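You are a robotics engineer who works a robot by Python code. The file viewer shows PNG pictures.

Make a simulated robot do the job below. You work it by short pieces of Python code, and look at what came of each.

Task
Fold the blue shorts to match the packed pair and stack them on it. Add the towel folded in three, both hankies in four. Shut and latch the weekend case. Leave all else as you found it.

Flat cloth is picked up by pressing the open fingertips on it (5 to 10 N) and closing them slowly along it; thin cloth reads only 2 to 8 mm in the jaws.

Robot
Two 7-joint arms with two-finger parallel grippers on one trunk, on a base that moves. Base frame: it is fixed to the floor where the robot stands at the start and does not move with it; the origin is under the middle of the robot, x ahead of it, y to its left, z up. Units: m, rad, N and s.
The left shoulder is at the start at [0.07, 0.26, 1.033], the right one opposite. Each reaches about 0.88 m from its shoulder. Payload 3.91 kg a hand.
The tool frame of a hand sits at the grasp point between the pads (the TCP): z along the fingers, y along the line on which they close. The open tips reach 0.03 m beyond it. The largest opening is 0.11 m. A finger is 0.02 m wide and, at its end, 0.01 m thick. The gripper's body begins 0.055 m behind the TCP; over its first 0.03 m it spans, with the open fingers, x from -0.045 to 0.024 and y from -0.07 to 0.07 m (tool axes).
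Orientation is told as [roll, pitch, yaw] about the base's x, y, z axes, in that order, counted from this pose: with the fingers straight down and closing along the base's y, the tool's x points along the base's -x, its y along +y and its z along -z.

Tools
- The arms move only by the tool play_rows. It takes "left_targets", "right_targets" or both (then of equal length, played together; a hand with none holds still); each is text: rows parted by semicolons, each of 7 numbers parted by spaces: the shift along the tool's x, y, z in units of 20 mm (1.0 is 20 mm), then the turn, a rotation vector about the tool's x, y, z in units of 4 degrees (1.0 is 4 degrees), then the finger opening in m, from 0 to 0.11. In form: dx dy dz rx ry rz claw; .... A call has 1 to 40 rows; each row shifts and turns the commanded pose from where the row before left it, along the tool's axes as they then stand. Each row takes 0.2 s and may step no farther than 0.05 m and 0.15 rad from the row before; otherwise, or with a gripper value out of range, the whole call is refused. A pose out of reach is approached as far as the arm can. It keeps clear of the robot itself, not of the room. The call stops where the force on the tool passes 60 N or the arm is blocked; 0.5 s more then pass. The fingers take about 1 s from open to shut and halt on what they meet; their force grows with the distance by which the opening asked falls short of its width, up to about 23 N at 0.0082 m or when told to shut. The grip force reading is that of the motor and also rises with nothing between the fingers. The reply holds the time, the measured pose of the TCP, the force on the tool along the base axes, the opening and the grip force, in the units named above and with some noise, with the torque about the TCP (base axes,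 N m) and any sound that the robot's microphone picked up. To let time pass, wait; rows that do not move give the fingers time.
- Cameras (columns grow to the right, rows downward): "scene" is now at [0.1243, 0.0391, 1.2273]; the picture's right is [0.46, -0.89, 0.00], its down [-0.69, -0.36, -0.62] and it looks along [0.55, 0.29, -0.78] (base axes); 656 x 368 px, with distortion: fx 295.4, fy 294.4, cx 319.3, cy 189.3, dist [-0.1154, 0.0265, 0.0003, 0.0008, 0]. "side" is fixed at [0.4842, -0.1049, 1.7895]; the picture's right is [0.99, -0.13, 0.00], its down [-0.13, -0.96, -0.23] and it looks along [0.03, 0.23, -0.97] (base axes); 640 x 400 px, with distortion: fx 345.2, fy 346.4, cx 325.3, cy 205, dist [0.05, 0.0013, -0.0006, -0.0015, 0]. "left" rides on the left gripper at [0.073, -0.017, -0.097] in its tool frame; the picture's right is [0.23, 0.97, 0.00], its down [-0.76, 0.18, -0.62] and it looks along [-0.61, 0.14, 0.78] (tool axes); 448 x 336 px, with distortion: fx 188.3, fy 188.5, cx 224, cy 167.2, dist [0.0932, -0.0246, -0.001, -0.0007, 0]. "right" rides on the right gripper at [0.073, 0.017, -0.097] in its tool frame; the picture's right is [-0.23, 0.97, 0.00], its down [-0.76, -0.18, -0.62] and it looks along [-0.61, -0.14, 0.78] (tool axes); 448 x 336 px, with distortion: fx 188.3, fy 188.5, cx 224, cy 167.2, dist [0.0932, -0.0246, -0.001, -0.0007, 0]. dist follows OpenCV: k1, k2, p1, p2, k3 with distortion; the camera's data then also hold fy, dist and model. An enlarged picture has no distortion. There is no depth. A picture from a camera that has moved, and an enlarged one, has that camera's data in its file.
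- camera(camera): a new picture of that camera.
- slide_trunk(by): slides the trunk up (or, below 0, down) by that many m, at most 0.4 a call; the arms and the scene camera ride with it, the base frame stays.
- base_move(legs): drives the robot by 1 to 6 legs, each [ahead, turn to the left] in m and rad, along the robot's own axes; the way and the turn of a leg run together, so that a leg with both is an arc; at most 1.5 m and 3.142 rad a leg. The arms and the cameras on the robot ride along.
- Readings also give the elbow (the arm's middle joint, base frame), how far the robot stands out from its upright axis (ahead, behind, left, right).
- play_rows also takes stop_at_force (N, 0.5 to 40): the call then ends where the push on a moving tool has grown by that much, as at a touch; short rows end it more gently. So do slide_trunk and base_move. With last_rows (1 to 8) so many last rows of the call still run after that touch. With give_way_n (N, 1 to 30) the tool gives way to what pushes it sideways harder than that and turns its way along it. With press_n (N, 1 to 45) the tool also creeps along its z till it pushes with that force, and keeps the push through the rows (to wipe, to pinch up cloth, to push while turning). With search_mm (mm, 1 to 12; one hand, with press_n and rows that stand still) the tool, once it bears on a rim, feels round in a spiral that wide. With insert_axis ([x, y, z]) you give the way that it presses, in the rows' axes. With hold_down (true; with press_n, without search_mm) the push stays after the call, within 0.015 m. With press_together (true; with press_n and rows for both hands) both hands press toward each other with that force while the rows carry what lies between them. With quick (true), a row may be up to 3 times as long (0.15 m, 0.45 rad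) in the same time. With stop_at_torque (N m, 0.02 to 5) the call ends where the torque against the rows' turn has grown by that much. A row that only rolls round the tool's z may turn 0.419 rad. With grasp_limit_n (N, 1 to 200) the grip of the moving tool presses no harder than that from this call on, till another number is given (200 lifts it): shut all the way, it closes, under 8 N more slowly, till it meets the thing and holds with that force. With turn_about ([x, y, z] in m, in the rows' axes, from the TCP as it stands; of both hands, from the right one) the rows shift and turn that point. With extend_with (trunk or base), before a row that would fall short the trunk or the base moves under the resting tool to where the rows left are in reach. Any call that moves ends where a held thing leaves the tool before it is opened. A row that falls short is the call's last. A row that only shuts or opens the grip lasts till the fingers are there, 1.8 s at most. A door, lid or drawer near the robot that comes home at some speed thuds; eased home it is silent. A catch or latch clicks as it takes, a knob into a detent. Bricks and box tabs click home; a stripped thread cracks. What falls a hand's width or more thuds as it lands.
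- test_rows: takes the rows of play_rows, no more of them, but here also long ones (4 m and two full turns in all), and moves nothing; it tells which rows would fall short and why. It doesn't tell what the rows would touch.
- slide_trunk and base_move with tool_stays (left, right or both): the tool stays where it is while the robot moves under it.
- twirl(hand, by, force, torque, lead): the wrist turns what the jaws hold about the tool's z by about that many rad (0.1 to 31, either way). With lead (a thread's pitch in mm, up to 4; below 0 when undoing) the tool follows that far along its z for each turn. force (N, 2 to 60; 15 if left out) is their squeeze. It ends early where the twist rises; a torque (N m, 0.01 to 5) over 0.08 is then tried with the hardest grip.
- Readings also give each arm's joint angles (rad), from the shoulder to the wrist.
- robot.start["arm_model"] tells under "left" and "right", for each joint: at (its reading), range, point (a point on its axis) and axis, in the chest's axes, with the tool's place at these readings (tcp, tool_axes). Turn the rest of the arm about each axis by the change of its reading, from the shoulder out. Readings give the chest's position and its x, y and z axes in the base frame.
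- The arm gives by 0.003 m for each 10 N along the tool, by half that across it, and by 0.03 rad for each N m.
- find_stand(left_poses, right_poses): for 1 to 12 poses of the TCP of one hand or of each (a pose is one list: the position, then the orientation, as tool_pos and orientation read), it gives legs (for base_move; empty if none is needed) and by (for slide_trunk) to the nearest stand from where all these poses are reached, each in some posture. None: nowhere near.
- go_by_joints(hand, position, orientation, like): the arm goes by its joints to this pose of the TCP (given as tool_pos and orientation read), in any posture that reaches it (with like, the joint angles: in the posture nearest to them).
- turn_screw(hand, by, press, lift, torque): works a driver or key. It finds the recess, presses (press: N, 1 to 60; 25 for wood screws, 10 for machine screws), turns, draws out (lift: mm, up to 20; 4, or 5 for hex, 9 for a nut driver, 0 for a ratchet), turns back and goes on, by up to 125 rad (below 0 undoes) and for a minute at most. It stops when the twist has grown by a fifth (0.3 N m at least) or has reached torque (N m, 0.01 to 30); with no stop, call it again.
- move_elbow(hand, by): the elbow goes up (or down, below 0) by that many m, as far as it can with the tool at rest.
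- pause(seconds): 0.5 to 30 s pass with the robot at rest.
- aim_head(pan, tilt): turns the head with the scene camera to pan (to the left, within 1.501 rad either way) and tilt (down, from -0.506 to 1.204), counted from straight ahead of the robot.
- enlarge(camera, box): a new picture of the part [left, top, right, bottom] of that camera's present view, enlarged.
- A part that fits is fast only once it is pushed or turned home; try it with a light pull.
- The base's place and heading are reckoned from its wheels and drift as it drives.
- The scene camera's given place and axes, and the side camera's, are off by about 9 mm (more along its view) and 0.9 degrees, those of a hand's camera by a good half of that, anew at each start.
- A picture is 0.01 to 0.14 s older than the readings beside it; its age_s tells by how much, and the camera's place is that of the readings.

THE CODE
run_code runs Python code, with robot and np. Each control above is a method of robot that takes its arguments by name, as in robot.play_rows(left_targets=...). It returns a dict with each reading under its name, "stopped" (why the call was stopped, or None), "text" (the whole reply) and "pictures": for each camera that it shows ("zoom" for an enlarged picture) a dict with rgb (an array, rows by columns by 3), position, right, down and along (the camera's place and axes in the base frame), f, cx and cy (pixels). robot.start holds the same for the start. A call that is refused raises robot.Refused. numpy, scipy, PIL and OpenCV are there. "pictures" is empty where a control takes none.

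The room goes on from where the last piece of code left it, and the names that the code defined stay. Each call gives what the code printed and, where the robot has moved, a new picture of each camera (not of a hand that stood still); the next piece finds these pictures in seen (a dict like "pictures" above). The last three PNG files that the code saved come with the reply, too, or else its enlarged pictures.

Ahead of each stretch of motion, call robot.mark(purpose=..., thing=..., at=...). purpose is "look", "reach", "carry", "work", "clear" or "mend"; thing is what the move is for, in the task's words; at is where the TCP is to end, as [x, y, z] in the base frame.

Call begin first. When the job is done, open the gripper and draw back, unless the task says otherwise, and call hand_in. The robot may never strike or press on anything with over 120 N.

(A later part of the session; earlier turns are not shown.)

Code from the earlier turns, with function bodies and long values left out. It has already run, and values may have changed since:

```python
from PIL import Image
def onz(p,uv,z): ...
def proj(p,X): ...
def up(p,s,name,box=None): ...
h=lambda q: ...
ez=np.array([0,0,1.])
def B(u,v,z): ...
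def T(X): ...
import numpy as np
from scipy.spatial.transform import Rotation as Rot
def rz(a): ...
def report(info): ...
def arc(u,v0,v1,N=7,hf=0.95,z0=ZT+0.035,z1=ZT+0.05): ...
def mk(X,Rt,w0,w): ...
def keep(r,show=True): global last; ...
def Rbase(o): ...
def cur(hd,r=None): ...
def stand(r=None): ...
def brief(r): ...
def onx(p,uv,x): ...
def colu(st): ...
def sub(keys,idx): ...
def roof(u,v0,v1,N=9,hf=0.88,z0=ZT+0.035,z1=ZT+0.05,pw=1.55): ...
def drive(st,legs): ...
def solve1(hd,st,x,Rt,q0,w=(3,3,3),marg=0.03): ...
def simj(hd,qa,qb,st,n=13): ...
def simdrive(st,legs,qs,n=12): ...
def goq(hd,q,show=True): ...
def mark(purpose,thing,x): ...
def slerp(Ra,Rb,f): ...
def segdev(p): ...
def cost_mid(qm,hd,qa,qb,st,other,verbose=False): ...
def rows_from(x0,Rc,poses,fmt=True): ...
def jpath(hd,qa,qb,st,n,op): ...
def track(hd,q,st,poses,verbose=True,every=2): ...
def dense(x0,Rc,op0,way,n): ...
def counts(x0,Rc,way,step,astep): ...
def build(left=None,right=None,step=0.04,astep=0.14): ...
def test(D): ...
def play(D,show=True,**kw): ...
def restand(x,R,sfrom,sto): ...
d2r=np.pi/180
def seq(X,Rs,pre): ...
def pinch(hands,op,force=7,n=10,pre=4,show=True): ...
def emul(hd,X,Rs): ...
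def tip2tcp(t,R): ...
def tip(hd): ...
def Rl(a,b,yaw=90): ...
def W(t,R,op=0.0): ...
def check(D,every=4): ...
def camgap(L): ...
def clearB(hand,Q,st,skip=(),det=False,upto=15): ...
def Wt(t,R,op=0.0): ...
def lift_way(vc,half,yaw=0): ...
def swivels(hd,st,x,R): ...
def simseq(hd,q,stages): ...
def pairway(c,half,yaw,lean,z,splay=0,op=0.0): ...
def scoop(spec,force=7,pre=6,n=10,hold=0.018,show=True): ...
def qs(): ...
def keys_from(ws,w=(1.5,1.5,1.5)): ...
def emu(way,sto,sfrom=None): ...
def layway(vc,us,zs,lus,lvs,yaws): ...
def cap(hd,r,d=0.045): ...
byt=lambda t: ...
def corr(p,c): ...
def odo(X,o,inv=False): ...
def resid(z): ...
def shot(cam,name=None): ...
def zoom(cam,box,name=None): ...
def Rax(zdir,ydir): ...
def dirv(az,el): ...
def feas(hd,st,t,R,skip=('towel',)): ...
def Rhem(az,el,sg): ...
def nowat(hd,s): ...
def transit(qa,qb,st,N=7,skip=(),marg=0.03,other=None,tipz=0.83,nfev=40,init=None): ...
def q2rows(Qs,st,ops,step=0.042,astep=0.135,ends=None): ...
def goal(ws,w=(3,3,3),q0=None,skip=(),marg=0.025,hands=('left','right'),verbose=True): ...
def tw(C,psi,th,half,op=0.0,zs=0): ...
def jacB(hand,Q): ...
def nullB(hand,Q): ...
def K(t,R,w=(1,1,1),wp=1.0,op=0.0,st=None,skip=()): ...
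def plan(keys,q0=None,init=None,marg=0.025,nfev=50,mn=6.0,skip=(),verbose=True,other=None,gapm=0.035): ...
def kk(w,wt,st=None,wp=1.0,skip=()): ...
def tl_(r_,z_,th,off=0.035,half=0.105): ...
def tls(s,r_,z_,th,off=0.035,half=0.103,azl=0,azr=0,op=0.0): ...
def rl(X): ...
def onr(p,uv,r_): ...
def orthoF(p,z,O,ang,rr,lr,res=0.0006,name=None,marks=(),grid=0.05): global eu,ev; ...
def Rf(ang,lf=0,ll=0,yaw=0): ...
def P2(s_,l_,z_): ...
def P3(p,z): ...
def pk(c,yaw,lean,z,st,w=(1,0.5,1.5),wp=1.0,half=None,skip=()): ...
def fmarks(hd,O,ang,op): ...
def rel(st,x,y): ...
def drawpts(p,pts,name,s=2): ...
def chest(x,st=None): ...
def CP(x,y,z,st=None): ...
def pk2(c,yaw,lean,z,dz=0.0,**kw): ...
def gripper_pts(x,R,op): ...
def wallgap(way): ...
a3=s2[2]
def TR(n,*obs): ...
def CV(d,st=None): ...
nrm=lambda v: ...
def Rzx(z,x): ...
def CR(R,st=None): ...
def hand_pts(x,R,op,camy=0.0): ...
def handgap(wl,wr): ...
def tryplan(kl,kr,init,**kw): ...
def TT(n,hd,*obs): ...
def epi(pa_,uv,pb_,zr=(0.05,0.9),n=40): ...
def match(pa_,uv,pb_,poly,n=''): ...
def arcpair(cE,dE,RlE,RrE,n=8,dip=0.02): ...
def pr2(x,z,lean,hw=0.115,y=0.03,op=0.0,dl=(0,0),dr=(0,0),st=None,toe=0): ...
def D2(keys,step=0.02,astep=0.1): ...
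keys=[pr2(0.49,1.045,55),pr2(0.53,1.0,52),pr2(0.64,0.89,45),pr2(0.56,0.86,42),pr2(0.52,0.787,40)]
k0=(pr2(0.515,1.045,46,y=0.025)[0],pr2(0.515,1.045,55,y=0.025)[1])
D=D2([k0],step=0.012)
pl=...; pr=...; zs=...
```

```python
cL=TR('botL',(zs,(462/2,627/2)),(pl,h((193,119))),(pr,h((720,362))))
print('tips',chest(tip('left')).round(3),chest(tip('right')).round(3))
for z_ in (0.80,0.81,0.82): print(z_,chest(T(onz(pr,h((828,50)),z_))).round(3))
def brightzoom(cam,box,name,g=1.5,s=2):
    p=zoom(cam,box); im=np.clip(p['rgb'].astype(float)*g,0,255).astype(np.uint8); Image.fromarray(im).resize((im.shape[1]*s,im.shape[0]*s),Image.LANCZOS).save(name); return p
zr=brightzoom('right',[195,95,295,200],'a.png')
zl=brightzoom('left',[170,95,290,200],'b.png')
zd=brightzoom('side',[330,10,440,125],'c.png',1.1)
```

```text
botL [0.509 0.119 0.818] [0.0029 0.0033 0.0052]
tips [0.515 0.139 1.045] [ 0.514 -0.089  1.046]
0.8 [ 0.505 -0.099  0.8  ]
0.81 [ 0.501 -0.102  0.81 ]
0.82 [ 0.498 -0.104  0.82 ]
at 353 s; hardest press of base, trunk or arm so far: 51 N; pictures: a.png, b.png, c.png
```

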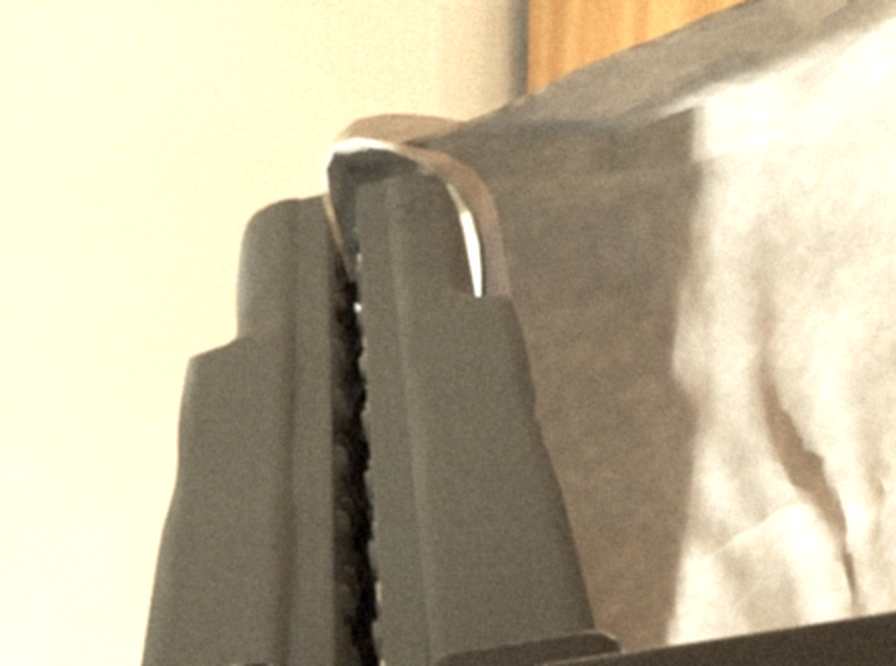

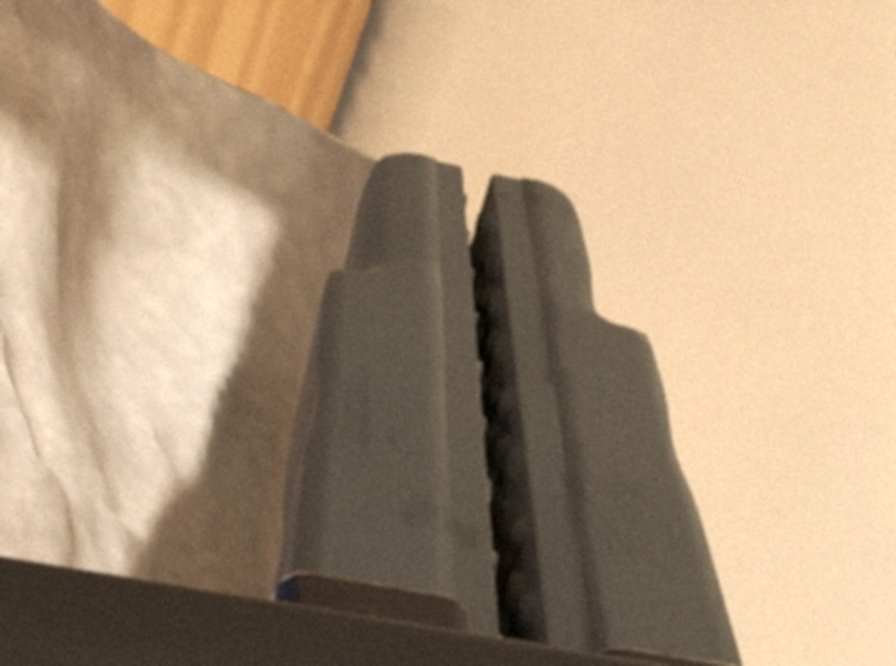

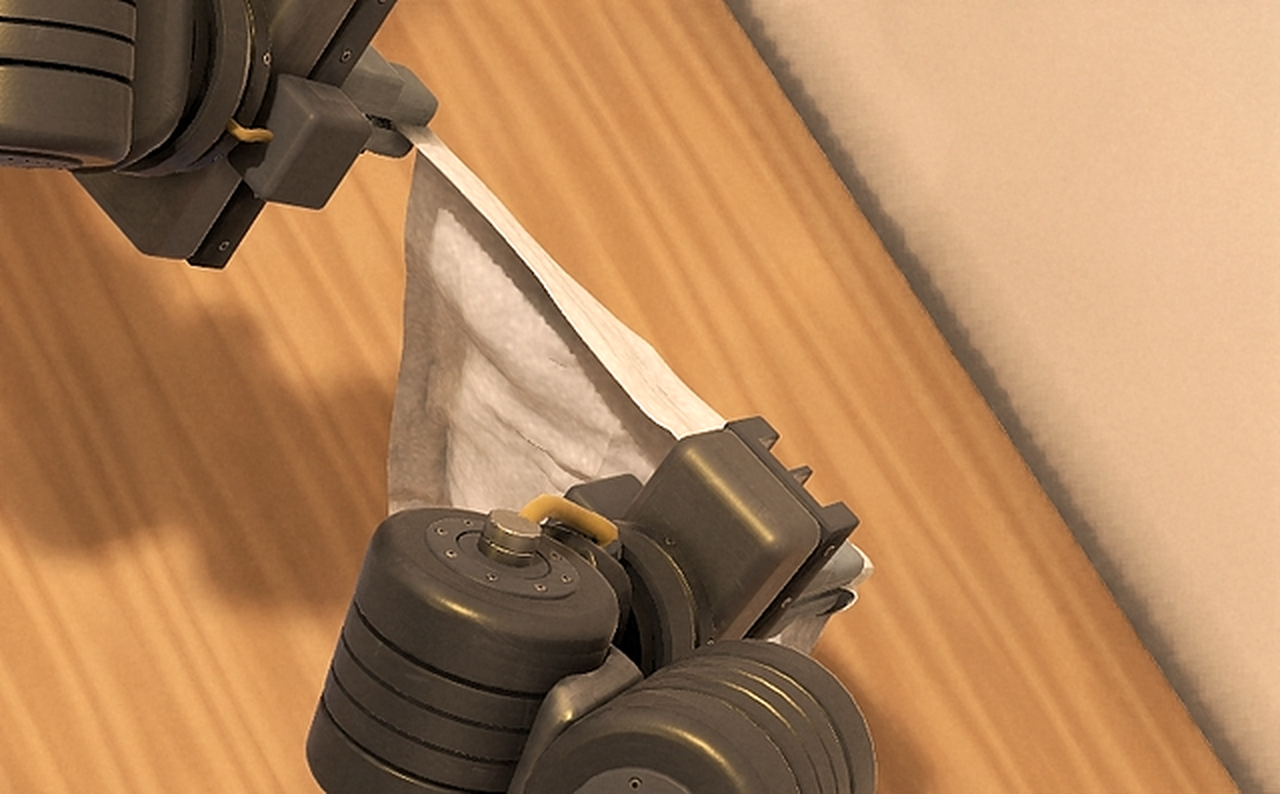

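```python
def prr(x,z,ll,lr,hw=0.112,y=0.025,op=0.0): return (pr2(x,z,ll,hw,y,op)[0],pr2(x,z,lr,hw,y,op)[1])
keys=[prr(0.535,1.014,46,53),prr(0.565,0.994,45,51),prr(0.668,0.887,45,45)]
D=D2(keys,step=0.012)
if check(D,6):
    mark('work','white hanky',keys[-1][0][0]); play(D)
    ps=shot('scene'); pl=shot('left'); pr=shot('right')
    zs=brightzoom('scene',[240,165,390,255],'a.png',1.1)
    up(pl,2,'b.png'); up(pr,2,'c.png')
```

```text
21 every row is in reach
l 0 [0.756 0.272 1.058] e0.000 [ 1.09  0.51 -1.94  2.2   1.02 -1.67 -0.71] elb [0.58 0.52 1.21] cam 0.017 rail 0.042
l 6 [0.794 0.277 1.02 ] e0.000 [ 0.68  0.41 -1.43  1.98  1.22 -1.52 -1.35] elb [0.52 0.47 1.11] cam 0.050 self 0.137
l 12 [0.84  0.286 0.974] e0.000 [ 0.29  0.11 -0.67  1.75  0.69 -1.22 -1.59] elb [0.44 0.36 1.03] self 0.061 cam 0.082
l 18 [0.887 0.295 0.925] e0.000 [ 0.31 -0.   -0.47  1.47  0.4  -1.01 -1.5 ] elb [0.45 0.32 1.03] self 0.041 cam 0.088
l 20 [0.902 0.298 0.908] e0.000 [ 0.34 -0.03 -0.43  1.37  0.35 -0.94 -1.47] elb [0.47 0.32 1.04] self 0.039 cam 0.090
r 0 [0.796 0.048 1.055] e0.000 [ 0.7   0.4  -1.17  2.14 -0.69 -1.7   0.32] elb [ 0.67 -0.27  1.11] cam 0.017 self 0.139
r 6 [0.834 0.057 1.018] e0.000 [ 0.81  0.4  -1.29  1.95 -0.73 -1.53  0.47] elb [ 0.7  -0.27  1.14] cam 0.035 self 0.146
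r 12 [0.881 0.066 0.973] e0.000 [ 1.    0.37 -1.57  1.7  -0.58 -1.29  0.56] elb [ 0.73 -0.25  1.19] cam 0.055 self 0.155
r 18 [0.929 0.075 0.924] e0.000 [ 1.05  0.29 -1.7   1.41 -0.43 -1.05  0.5 ] elb [ 0.74 -0.22  1.2 ] cam 0.068 wallB 0.124
r 20 [0.944 0.078 0.908] e0.000 [ 1.05  0.25 -1.71  1.29 -0.4  -0.96  0.48] elb [ 0.74 -0.2   1.19] cam 0.072 wallB 0.107
gap 0.124
t 358.1 stopped: None stand [0.294 0.042 0.19  1.383]
  l [0.9011 0.299  0.9057] lean [44. 11.] yaw-79 open 0.0019 grip 3.6 F [ 0.3 -3.5 -0.2] q [ 0.34 -0.02 -0.44  1.37  0.35 -0.95 -1.45] self 0.041
  r [0.9463 0.0765 0.9076] lean [45. 10.] yaw101 open 0.0018 grip 23.3 F [ 0.   3.2 -0.1] q [ 1.05  0.26 -1.72  1.29 -0.4  -0.97  0.48] cam 0.072
   > left joints allow a turn about the tool's z of: [4.363, -0.349]
   > right joints allow a turn about the tool's z of: [3.665, -4.363]
   > hardest press of base, trunk or arm so far: 51 N
at 358 s; hardest press of base, trunk or arm so far: 51 N; pictures: scene, right, left, side, a.png, b.png, c.png
```

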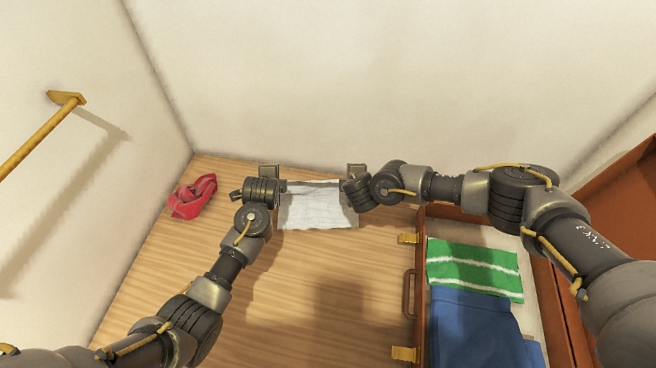

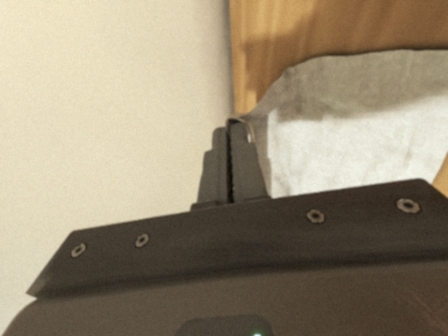

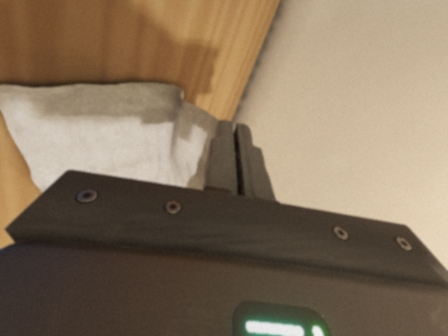

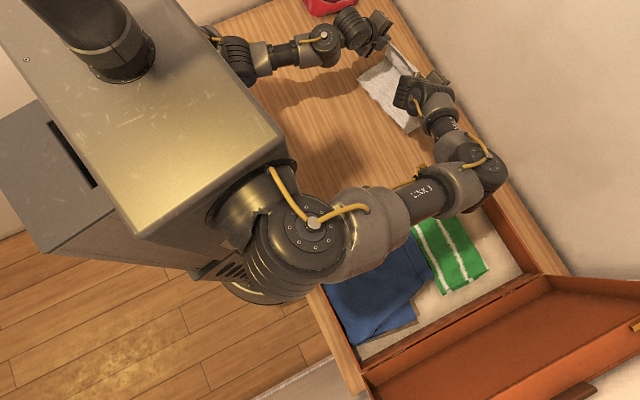

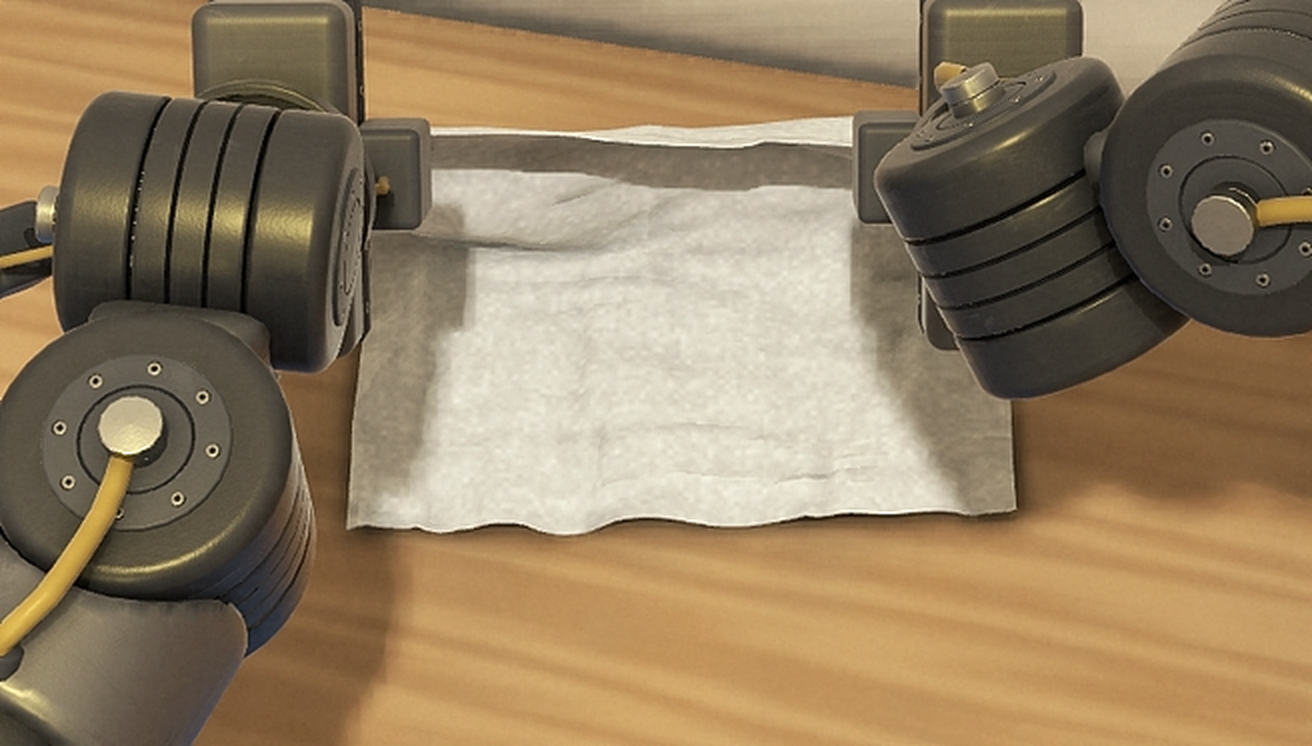

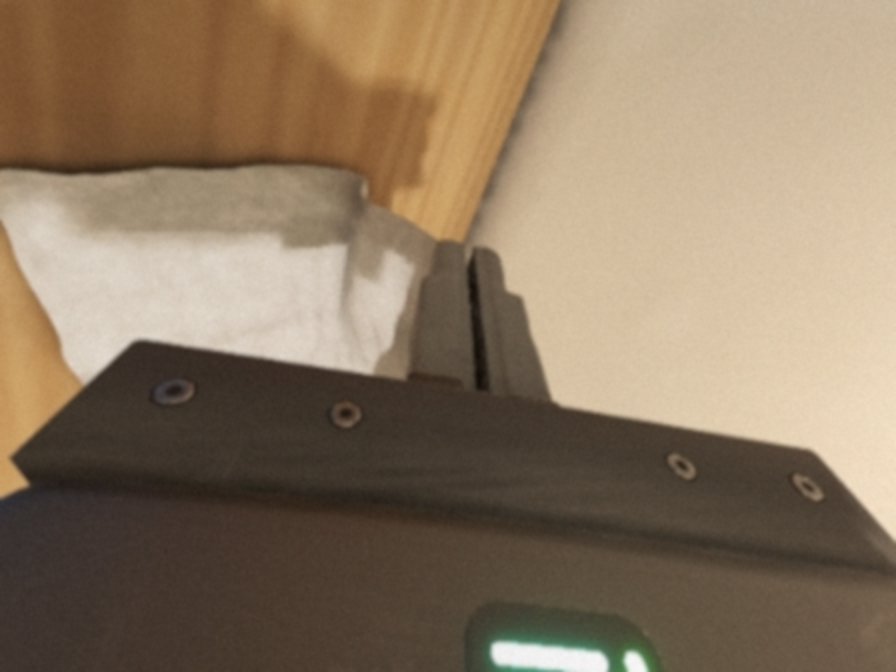

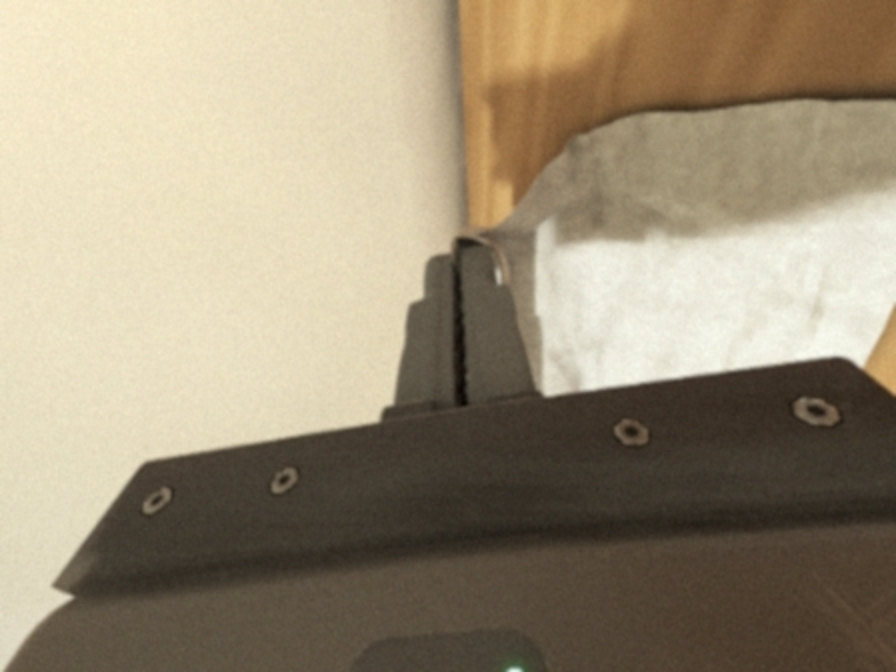

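```python
hL=chest(T(onz(zs,(347/2,527/2),0.785))); hR=chest(T(onz(zs,(1016/2,511/2),0.785))); print(hL.round(4),hR.round(4),np.linalg.norm(hL-hR))
for u in [(0,172),(100,172),(200,168),(300,165),(362,178),(10,250),(60,345)]: print('L',u,chest(T(onz(pl,h(u),0.785))).round(3))
for u in [(890,100),(760,103),(640,113),(575,138),(893,308),(868,355)]: print('R',u,chest(T(onz(pr,h(u),0.785))).round(3))
print('tips',chest(tip('left')).round(3),chest(tip('right')).round(3))
```

```text
[0.5572 0.1356 0.785 ] [ 0.5631 -0.1126  0.785 ] 0.24821187262388336
L (0, 172) [0.562 0.137 0.785]
L (100, 172) [0.585 0.137 0.785]
L (200, 168) [0.615 0.138 0.785]
L (300, 165) [0.656 0.139 0.785]
L (362, 178) [0.691 0.133 0.785]
L (10, 250) [0.556 0.111 0.785]
L (60, 345) [0.556 0.069 0.785]
R (890, 100) [ 0.578 -0.114  0.785]
R (760, 103) [ 0.609 -0.116  0.785]
R (640, 113) [ 0.649 -0.116  0.785]
R (575, 138) [ 0.679 -0.107  0.785]
R (893, 308) [ 0.555 -0.045  0.785]
R (868, 355) [ 0.554 -0.023  0.785]
tips [0.666 0.138 0.884] [ 0.669 -0.089  0.887]
at 358 s; hardest press of base, trunk or arm so far: 51 N; pictures: none, as the robot has not moved
```

```python
def kk(xl,xr,z,lean=46,yl=0.131,yr=-0.094,op=0.0,zr=None): return (W(CP(xl,yl,z),Rf(a3,lean,0,-90),op),W(CP(xr,yr,z if zr is None else zr),Rf(a3,lean,0,90),op))
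keys=[kk(0.628,0.633,0.872,yl=0.134,yr=-0.090),kk(0.594,0.603,0.842,yl=0.132,yr=-0.092),kk(0.573,0.586,0.815,yr=-0.093),kk(0.567,0.581,0.803,yr=-0.093)]
D=D2(keys,step=0.011)
if check(D,5):
    mark('work','white hanky',keys[-1][0][0]); play(D)
    ps=shot('scene'); pl=shot('left'); pr=shot('right')
    zs=brightzoom('scene',[240,165,390,255],'a.png',1.1)
    up(pl,2,'b.png'); up(pr,2,'c.png')
```

```text
15 every row is in reach
l 0 [0.892 0.296 0.902] e0.000 [ 0.31 -0.01 -0.46  1.39  0.36 -0.94 -1.46] elb [0.46 0.32 1.03] self 0.040 cam 0.089
l 5 [0.851 0.285 0.881] e0.000 [ 0.21  0.02 -0.52  1.47  0.43 -0.89 -1.47] elb [0.42 0.32 1.02] self 0.042 cam 0.092
l 10 [0.821 0.277 0.849] e0.000 [ 0.13  0.02 -0.54  1.46  0.45 -0.81 -1.45] elb [0.39 0.32 1.01] self 0.045 cam 0.095
l 14 [0.805 0.273 0.824] e0.000 [ 0.1   0.03 -0.55  1.42  0.45 -0.73 -1.43] elb [0.38 0.32 1.01] self 0.045 cam 0.097
r 0 [0.937 0.075 0.904] e0.000 [ 1.04  0.26 -1.74  1.32 -0.38 -0.99  0.48] elb [ 0.74 -0.21  1.19] cam 0.071 wallB 0.115
r 5 [0.899 0.066 0.881] e0.000 [ 1.01  0.29 -1.84  1.41 -0.27 -1.06  0.49] elb [ 0.73 -0.22  1.18] cam 0.067 case 0.097
r 10 [0.874 0.059 0.849] e0.000 [ 0.98  0.27 -1.95  1.39 -0.15 -1.07  0.49] elb [ 0.72 -0.21  1.17] cam 0.066 case 0.076
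r 14 [0.86  0.056 0.824] e0.000 [ 0.96  0.24 -2.02  1.34 -0.07 -1.06  0.5 ] elb [ 0.72 -0.21  1.16] case 0.067 cam 0.067
gap 0.124
t 362.1 stopped: None stand [0.293 0.042 0.19  1.383]
  l [0.8051 0.275  0.8261] lean [46. 11.] yaw-79 open 0.0019 grip 3.5 F [ 0.2 -2.2 -0.1] q [ 0.1   0.03 -0.54  1.42  0.44 -0.74 -1.43] self 0.046
  r [0.8596 0.0556 0.8239] lean [45. 11.] yaw101 open 0.0018 grip 22.8 F [-0.1  1.7  0.4] q [ 0.96  0.24 -2.02  1.35 -0.08 -1.06  0.5 ] case 0.067
   > left joints allow a turn about the tool's z of: [4.189, -0.698]
   > right joints allow a turn about the tool's z of: [4.189, -4.363]
   > hardest press of base, trunk or arm so far: 51 N
at 362 s; hardest press of base, trunk or arm so far: 51 N; pictures: scene, right, left, side, a.png, b.png, c.png
```

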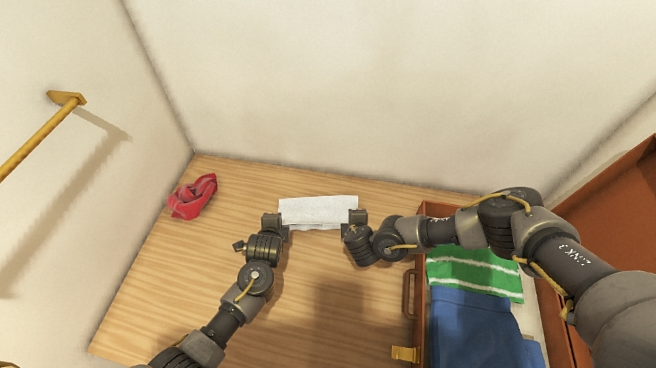

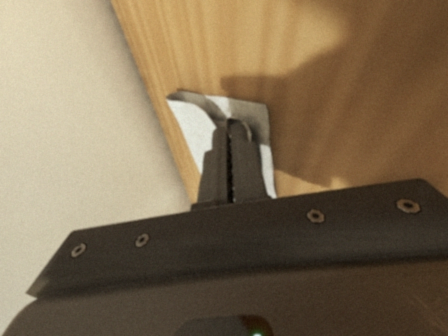

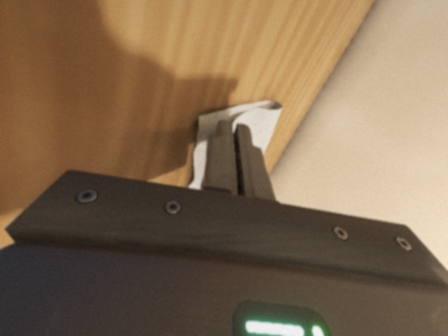

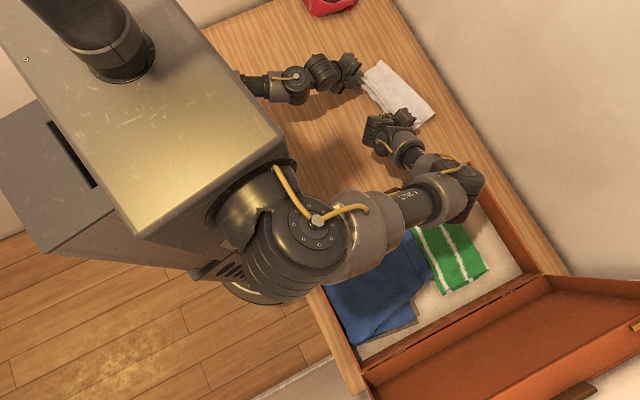

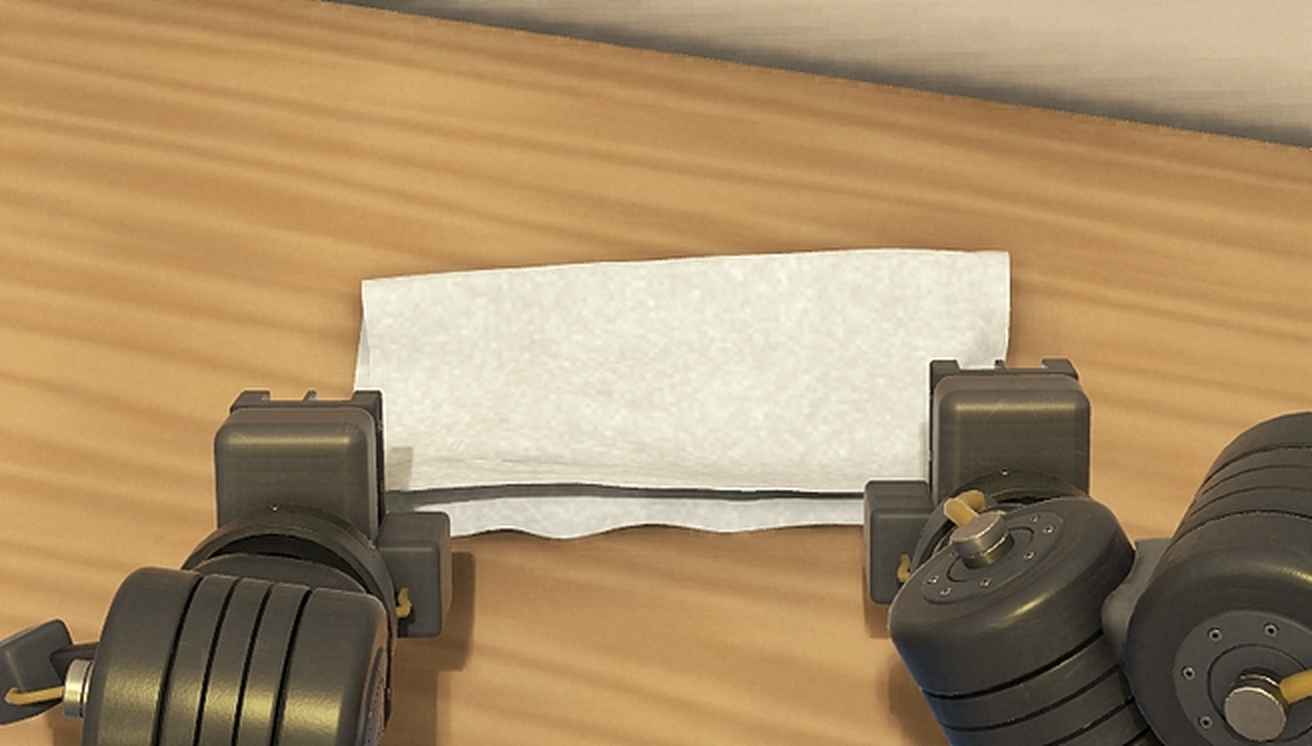

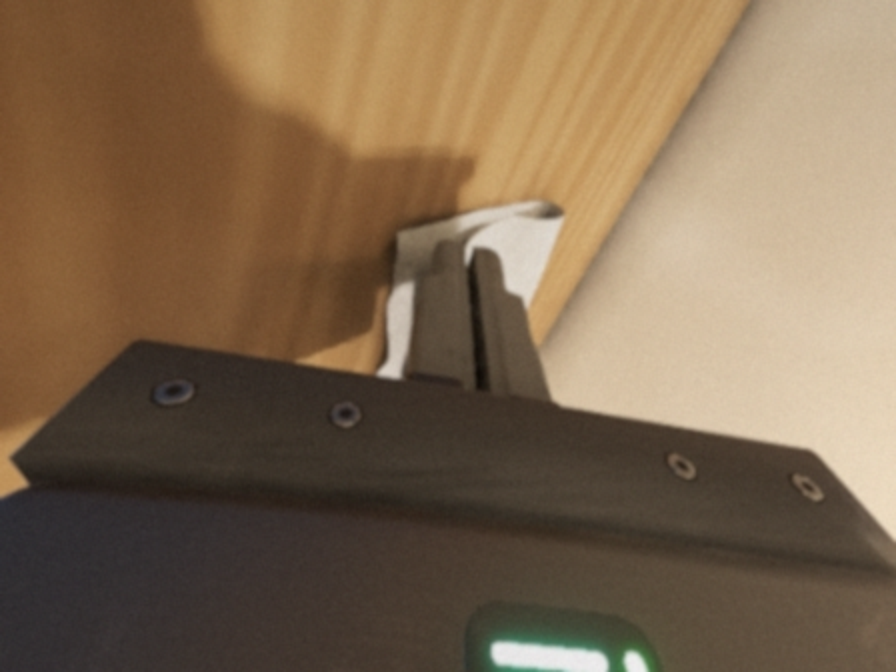

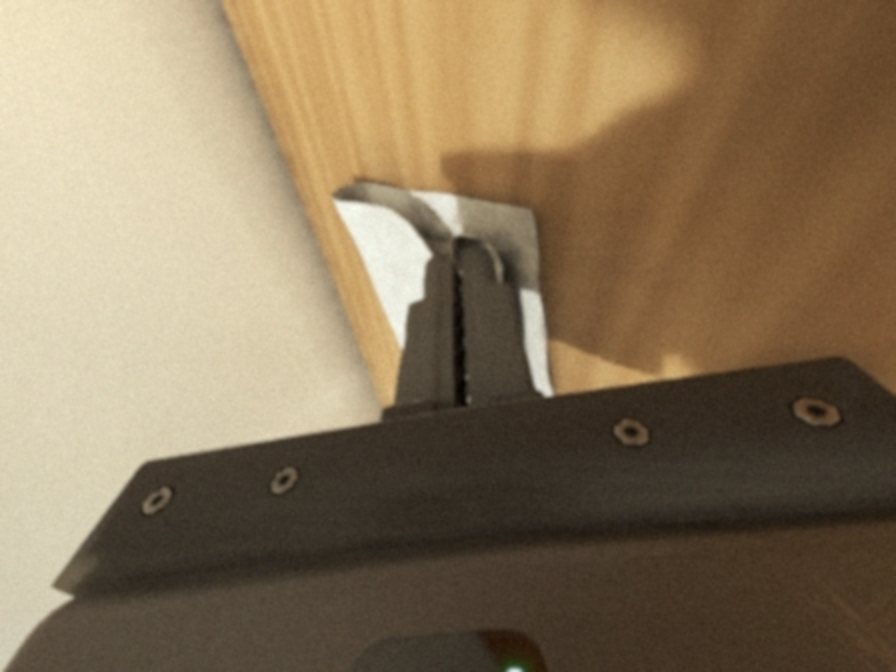

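```python
for u in [(400,491),(580,485),(700,492),(860,492)]: print('top',[chest(T(onz(zs,h(u),z_)))[:2].round(3) for z_ in (0.80,0.81)])
for u in [(460,533),(560,538),(650,525),(850,523)]: print('hem',chest(T(onz(zs,h(u),0.785))).round(3))
for u in [(362,281),(1008,253)]: print('fold',chest(T(onz(zs,h(u),0.79))).round(3))
print('Lcam hem',chest(T(onz(pl,h((397,233)),0.785))).round(3),'Rcam hem',chest(T(onz(pr,h((534,208)),0.785))).round(3))
zr=brightzoom('right',[160,80,290,200],'a.png',1.3)
zl=brightzoom('left',[180,85,295,195],'b.png',1.3)
zd=brightzoom('side',[335,45,445,140],'c.png',1.1)
```

```text
top [array([0.565, 0.115]), array([0.559, 0.114])]
top [array([0.567, 0.049]), array([0.562, 0.049])]
top [array([0.564, 0.005]), array([0.559, 0.005])]
top [array([ 0.564, -0.054]), array([ 0.558, -0.053])]
hem [0.556 0.094 0.785]
hem [0.553 0.057 0.785]
hem [0.559 0.024 0.785]
hem [ 0.559 -0.05   0.785]
fold [0.665 0.138 0.79 ]
fold [ 0.677 -0.117  0.79 ]
Lcam hem [0.553 0.14  0.785] Rcam hem [ 0.554 -0.116  0.785]
at 362 s; hardest press of base, trunk or arm so far: 51 N; pictures: a.png, b.png, c.png
```

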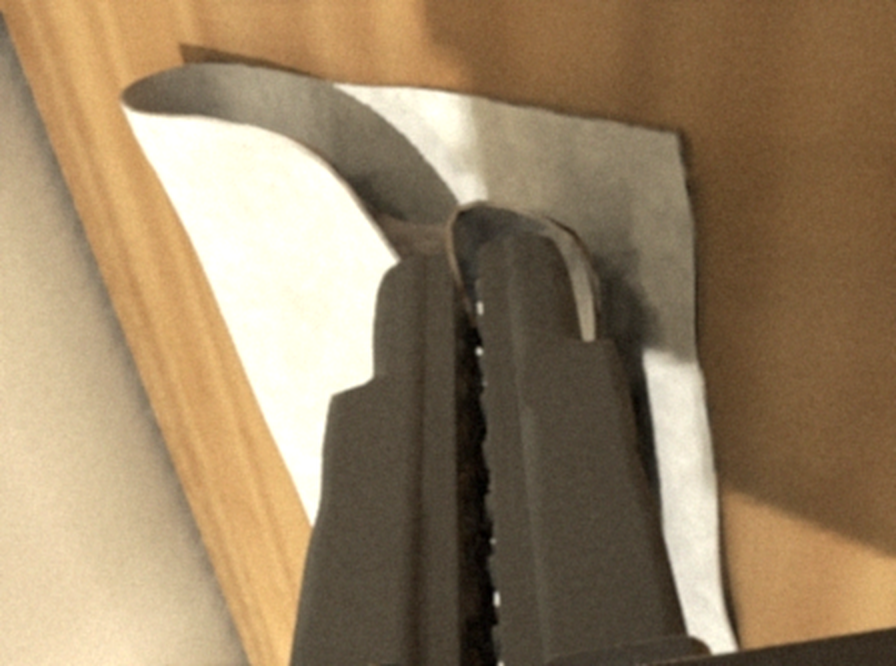

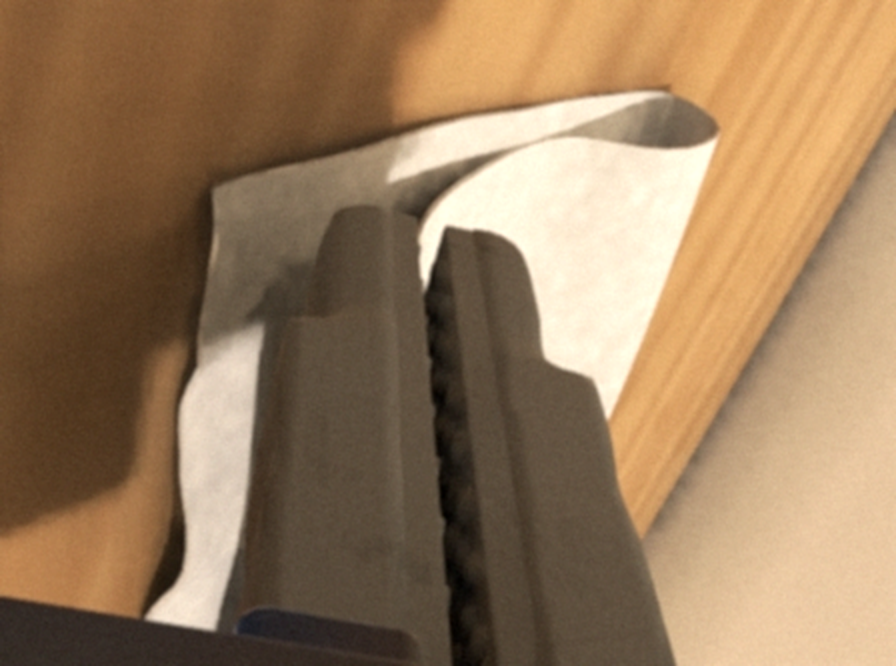

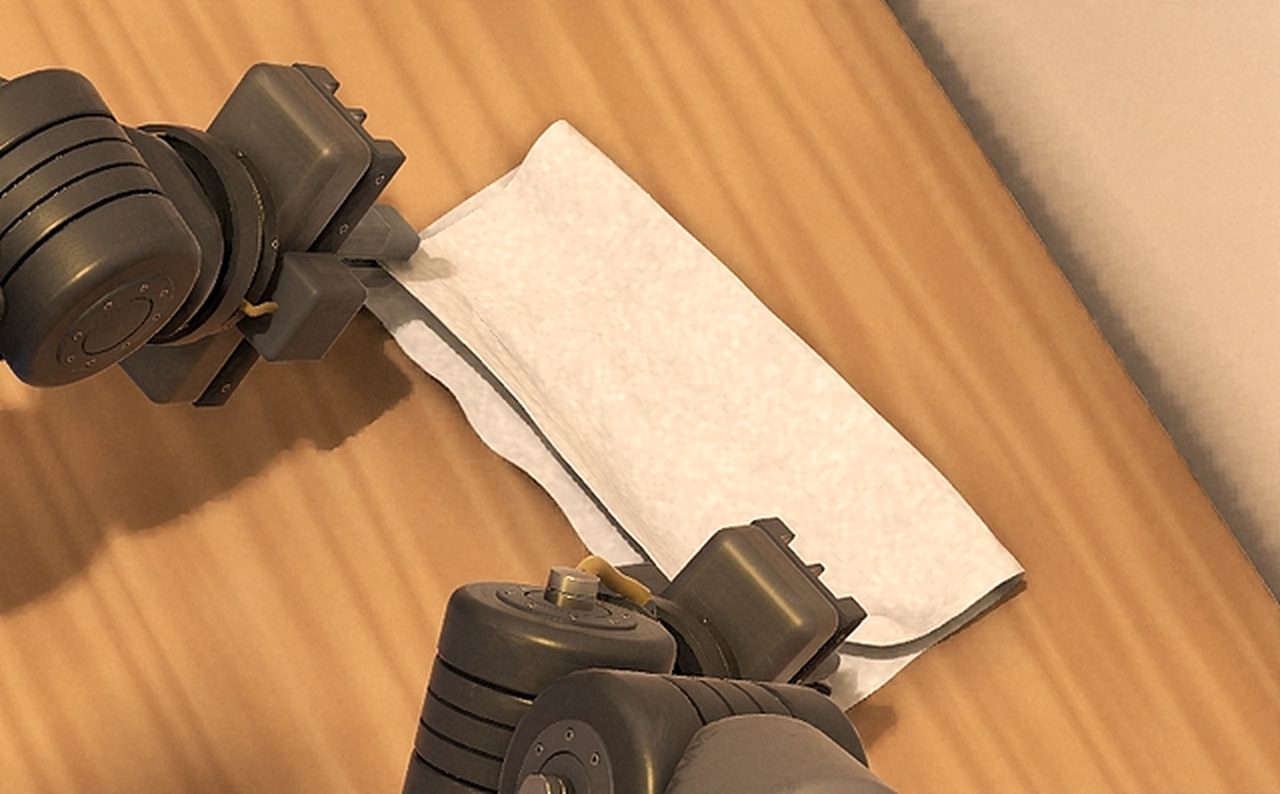

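```python
pd=shot('side'); c=proj(pd,B(*tip('right'))); print(c)
c=np.array(c).ravel()
zd=brightzoom('side',[c[0]-22,c[1]-16,c[0]+22,c[1]+16],'a.png',1.3)
zr=brightzoom('right',[200,105,270,160],'b.png',2.0)
```

```text
[411.529 124.168]
at 362 s; hardest press of base, trunk or arm so far: 51 N; pictures: a.png, b.png
```

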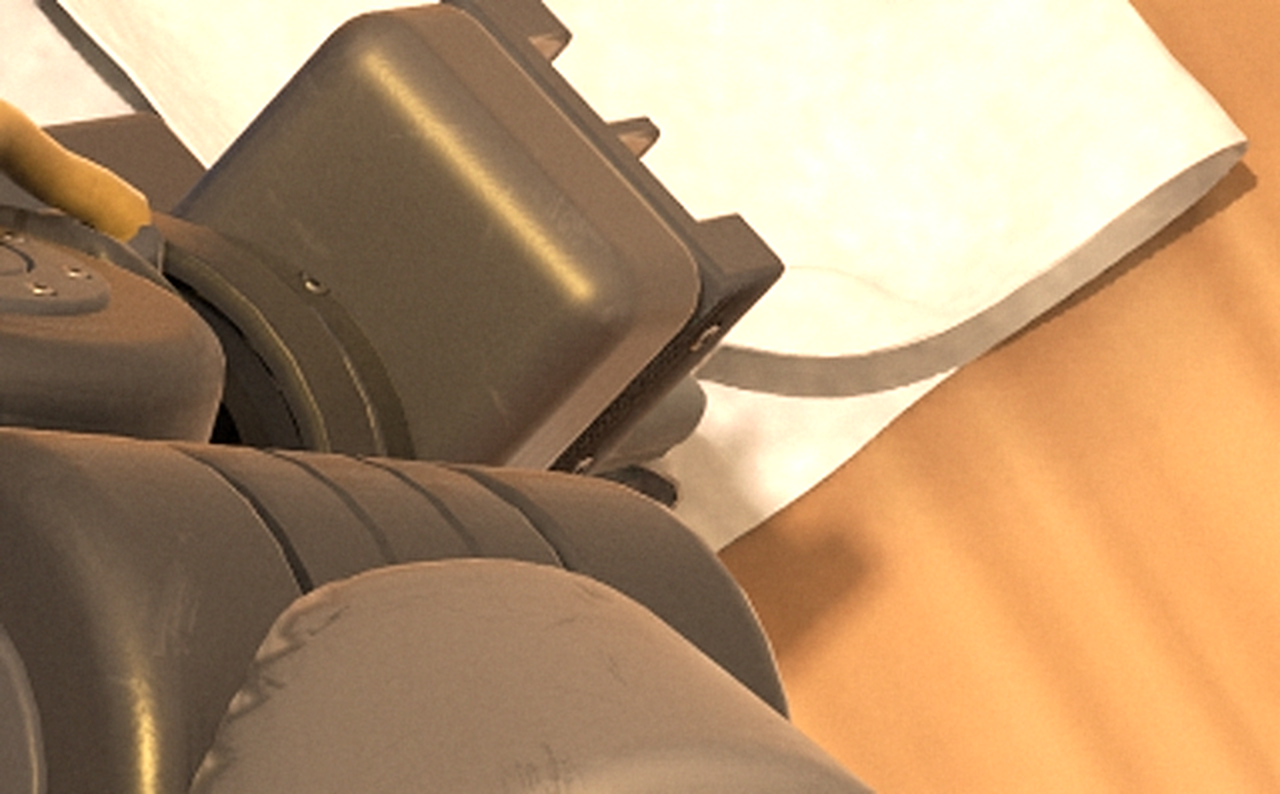

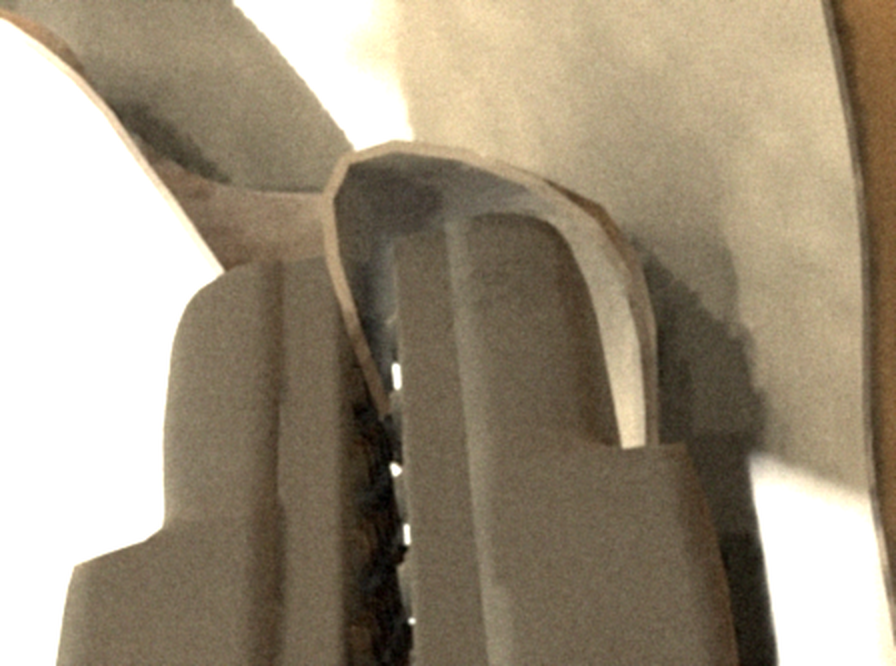

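```python
x,R=cur('right'); t0=tip('right'); t1=CP(0.571,-0.104,0.802)
way=[]
for f in np.linspace(0,1,9)[1:]:
    Rr=rz(f*0.12)@R@Rot.from_rotvec([0,0,f*170*d2r]).as_matrix()
    way.append(W(t0+(t1-t0)*f+ez*0.009*np.sin(np.pi*f),Rr,0.0))
print([round(float(hand_pts(*w,camy=0.017)[:,2].min()),3) for w in way])
D=build(right=way,step=0.02,astep=0.145)
ok=check(D,5)
```

```text
[0.797, 0.799, 0.801, 0.804, 0.802, 0.799, 0.796, 0.794]
24 every row is in reach
r 0 [0.859 0.055 0.825] e0.000 [ 0.93  0.26 -1.98  1.35 -0.04 -1.06  0.55] elb [ 0.71 -0.21  1.15] case 0.066 cam 0.068
r 5 [0.858 0.052 0.83 ] e0.000 [ 0.81  0.32 -1.79  1.39  0.14 -1.05  0.81] elb [ 0.68 -0.24  1.12] cam 0.077 case 0.084
r 10 [0.857 0.049 0.832] e0.000 [ 0.66  0.34 -1.57  1.4   0.27 -1.    1.08] elb [ 0.65 -0.26  1.09] cam 0.088 case 0.090
r 15 [0.855 0.046 0.831] e0.000 [ 0.5   0.33 -1.33  1.41  0.34 -0.93  1.39] elb [ 0.61 -0.26  1.06] case 0.080 cam 0.100
r 20 [0.854 0.043 0.826] e0.000 [ 0.35  0.27 -1.07  1.4   0.36 -0.85  1.72] elb [ 0.56 -0.25  1.04] case 0.069 self 0.092
r 23 [0.853 0.041 0.823] e0.000 [ 0.26  0.22 -0.91  1.4   0.35 -0.8   1.93] elb [ 0.54 -0.23  1.03] case 0.066 self 0.080
gap 0.093
at 362 s; hardest press of base, trunk or arm so far: 51 N; pictures: scene, side
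```

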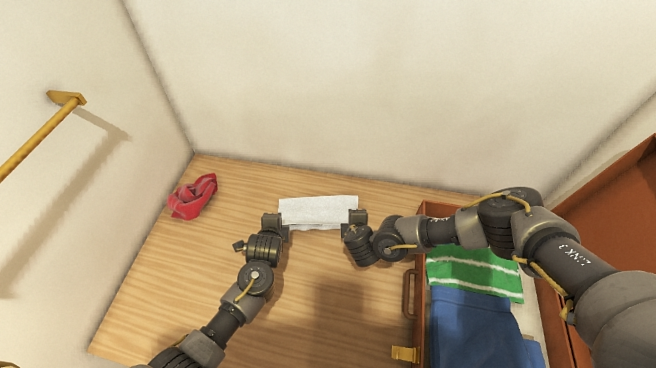

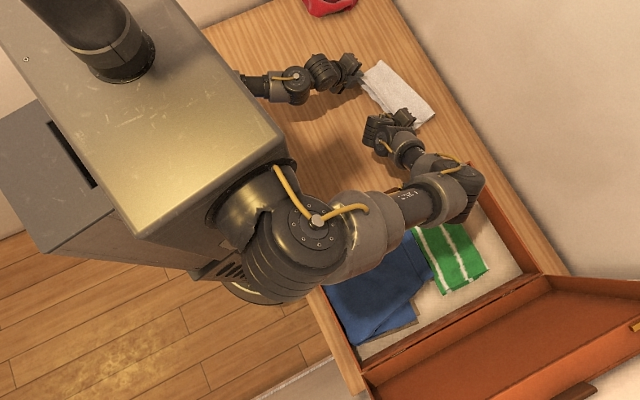

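```python
mark('mend','white hanky',way[-1][0]); play(D,stop_at_force=8)
zs=brightzoom('scene',[240,165,390,255],'a.png',1.1)
zr=brightzoom('right',[160,80,290,200],'b.png',1.4)
zd=brightzoom('side',[335,45,445,140],'c.png',1.1)
```

```text
t 367.3 stopped: None stand [0.293 0.042 0.19  1.383]
  l [0.805  0.2753 0.8262] lean [46. 11.] yaw-79 open 0.0019 grip 3.2 F [-0.3 -0.6 -0.1] q [ 0.1   0.03 -0.54  1.43  0.44 -0.74 -1.43] self 0.046
  r [0.8529 0.0403 0.8227] lean [44. 17.] yaw-58 open 0.0018 grip 23.4 F [ 0.1  0.1 -0.1] q [ 0.26  0.21 -0.9   1.4   0.35 -0.8   1.93] case 0.065
   > right joints allow a turn about the tool's z of: [1.571, -6.283]
   > hardest press of base, trunk or arm so far: 51 N
at 367 s; hardest press of base, trunk or arm so far: 51 N; pictures: scene, right, side, a.png, b.png, c.png
```

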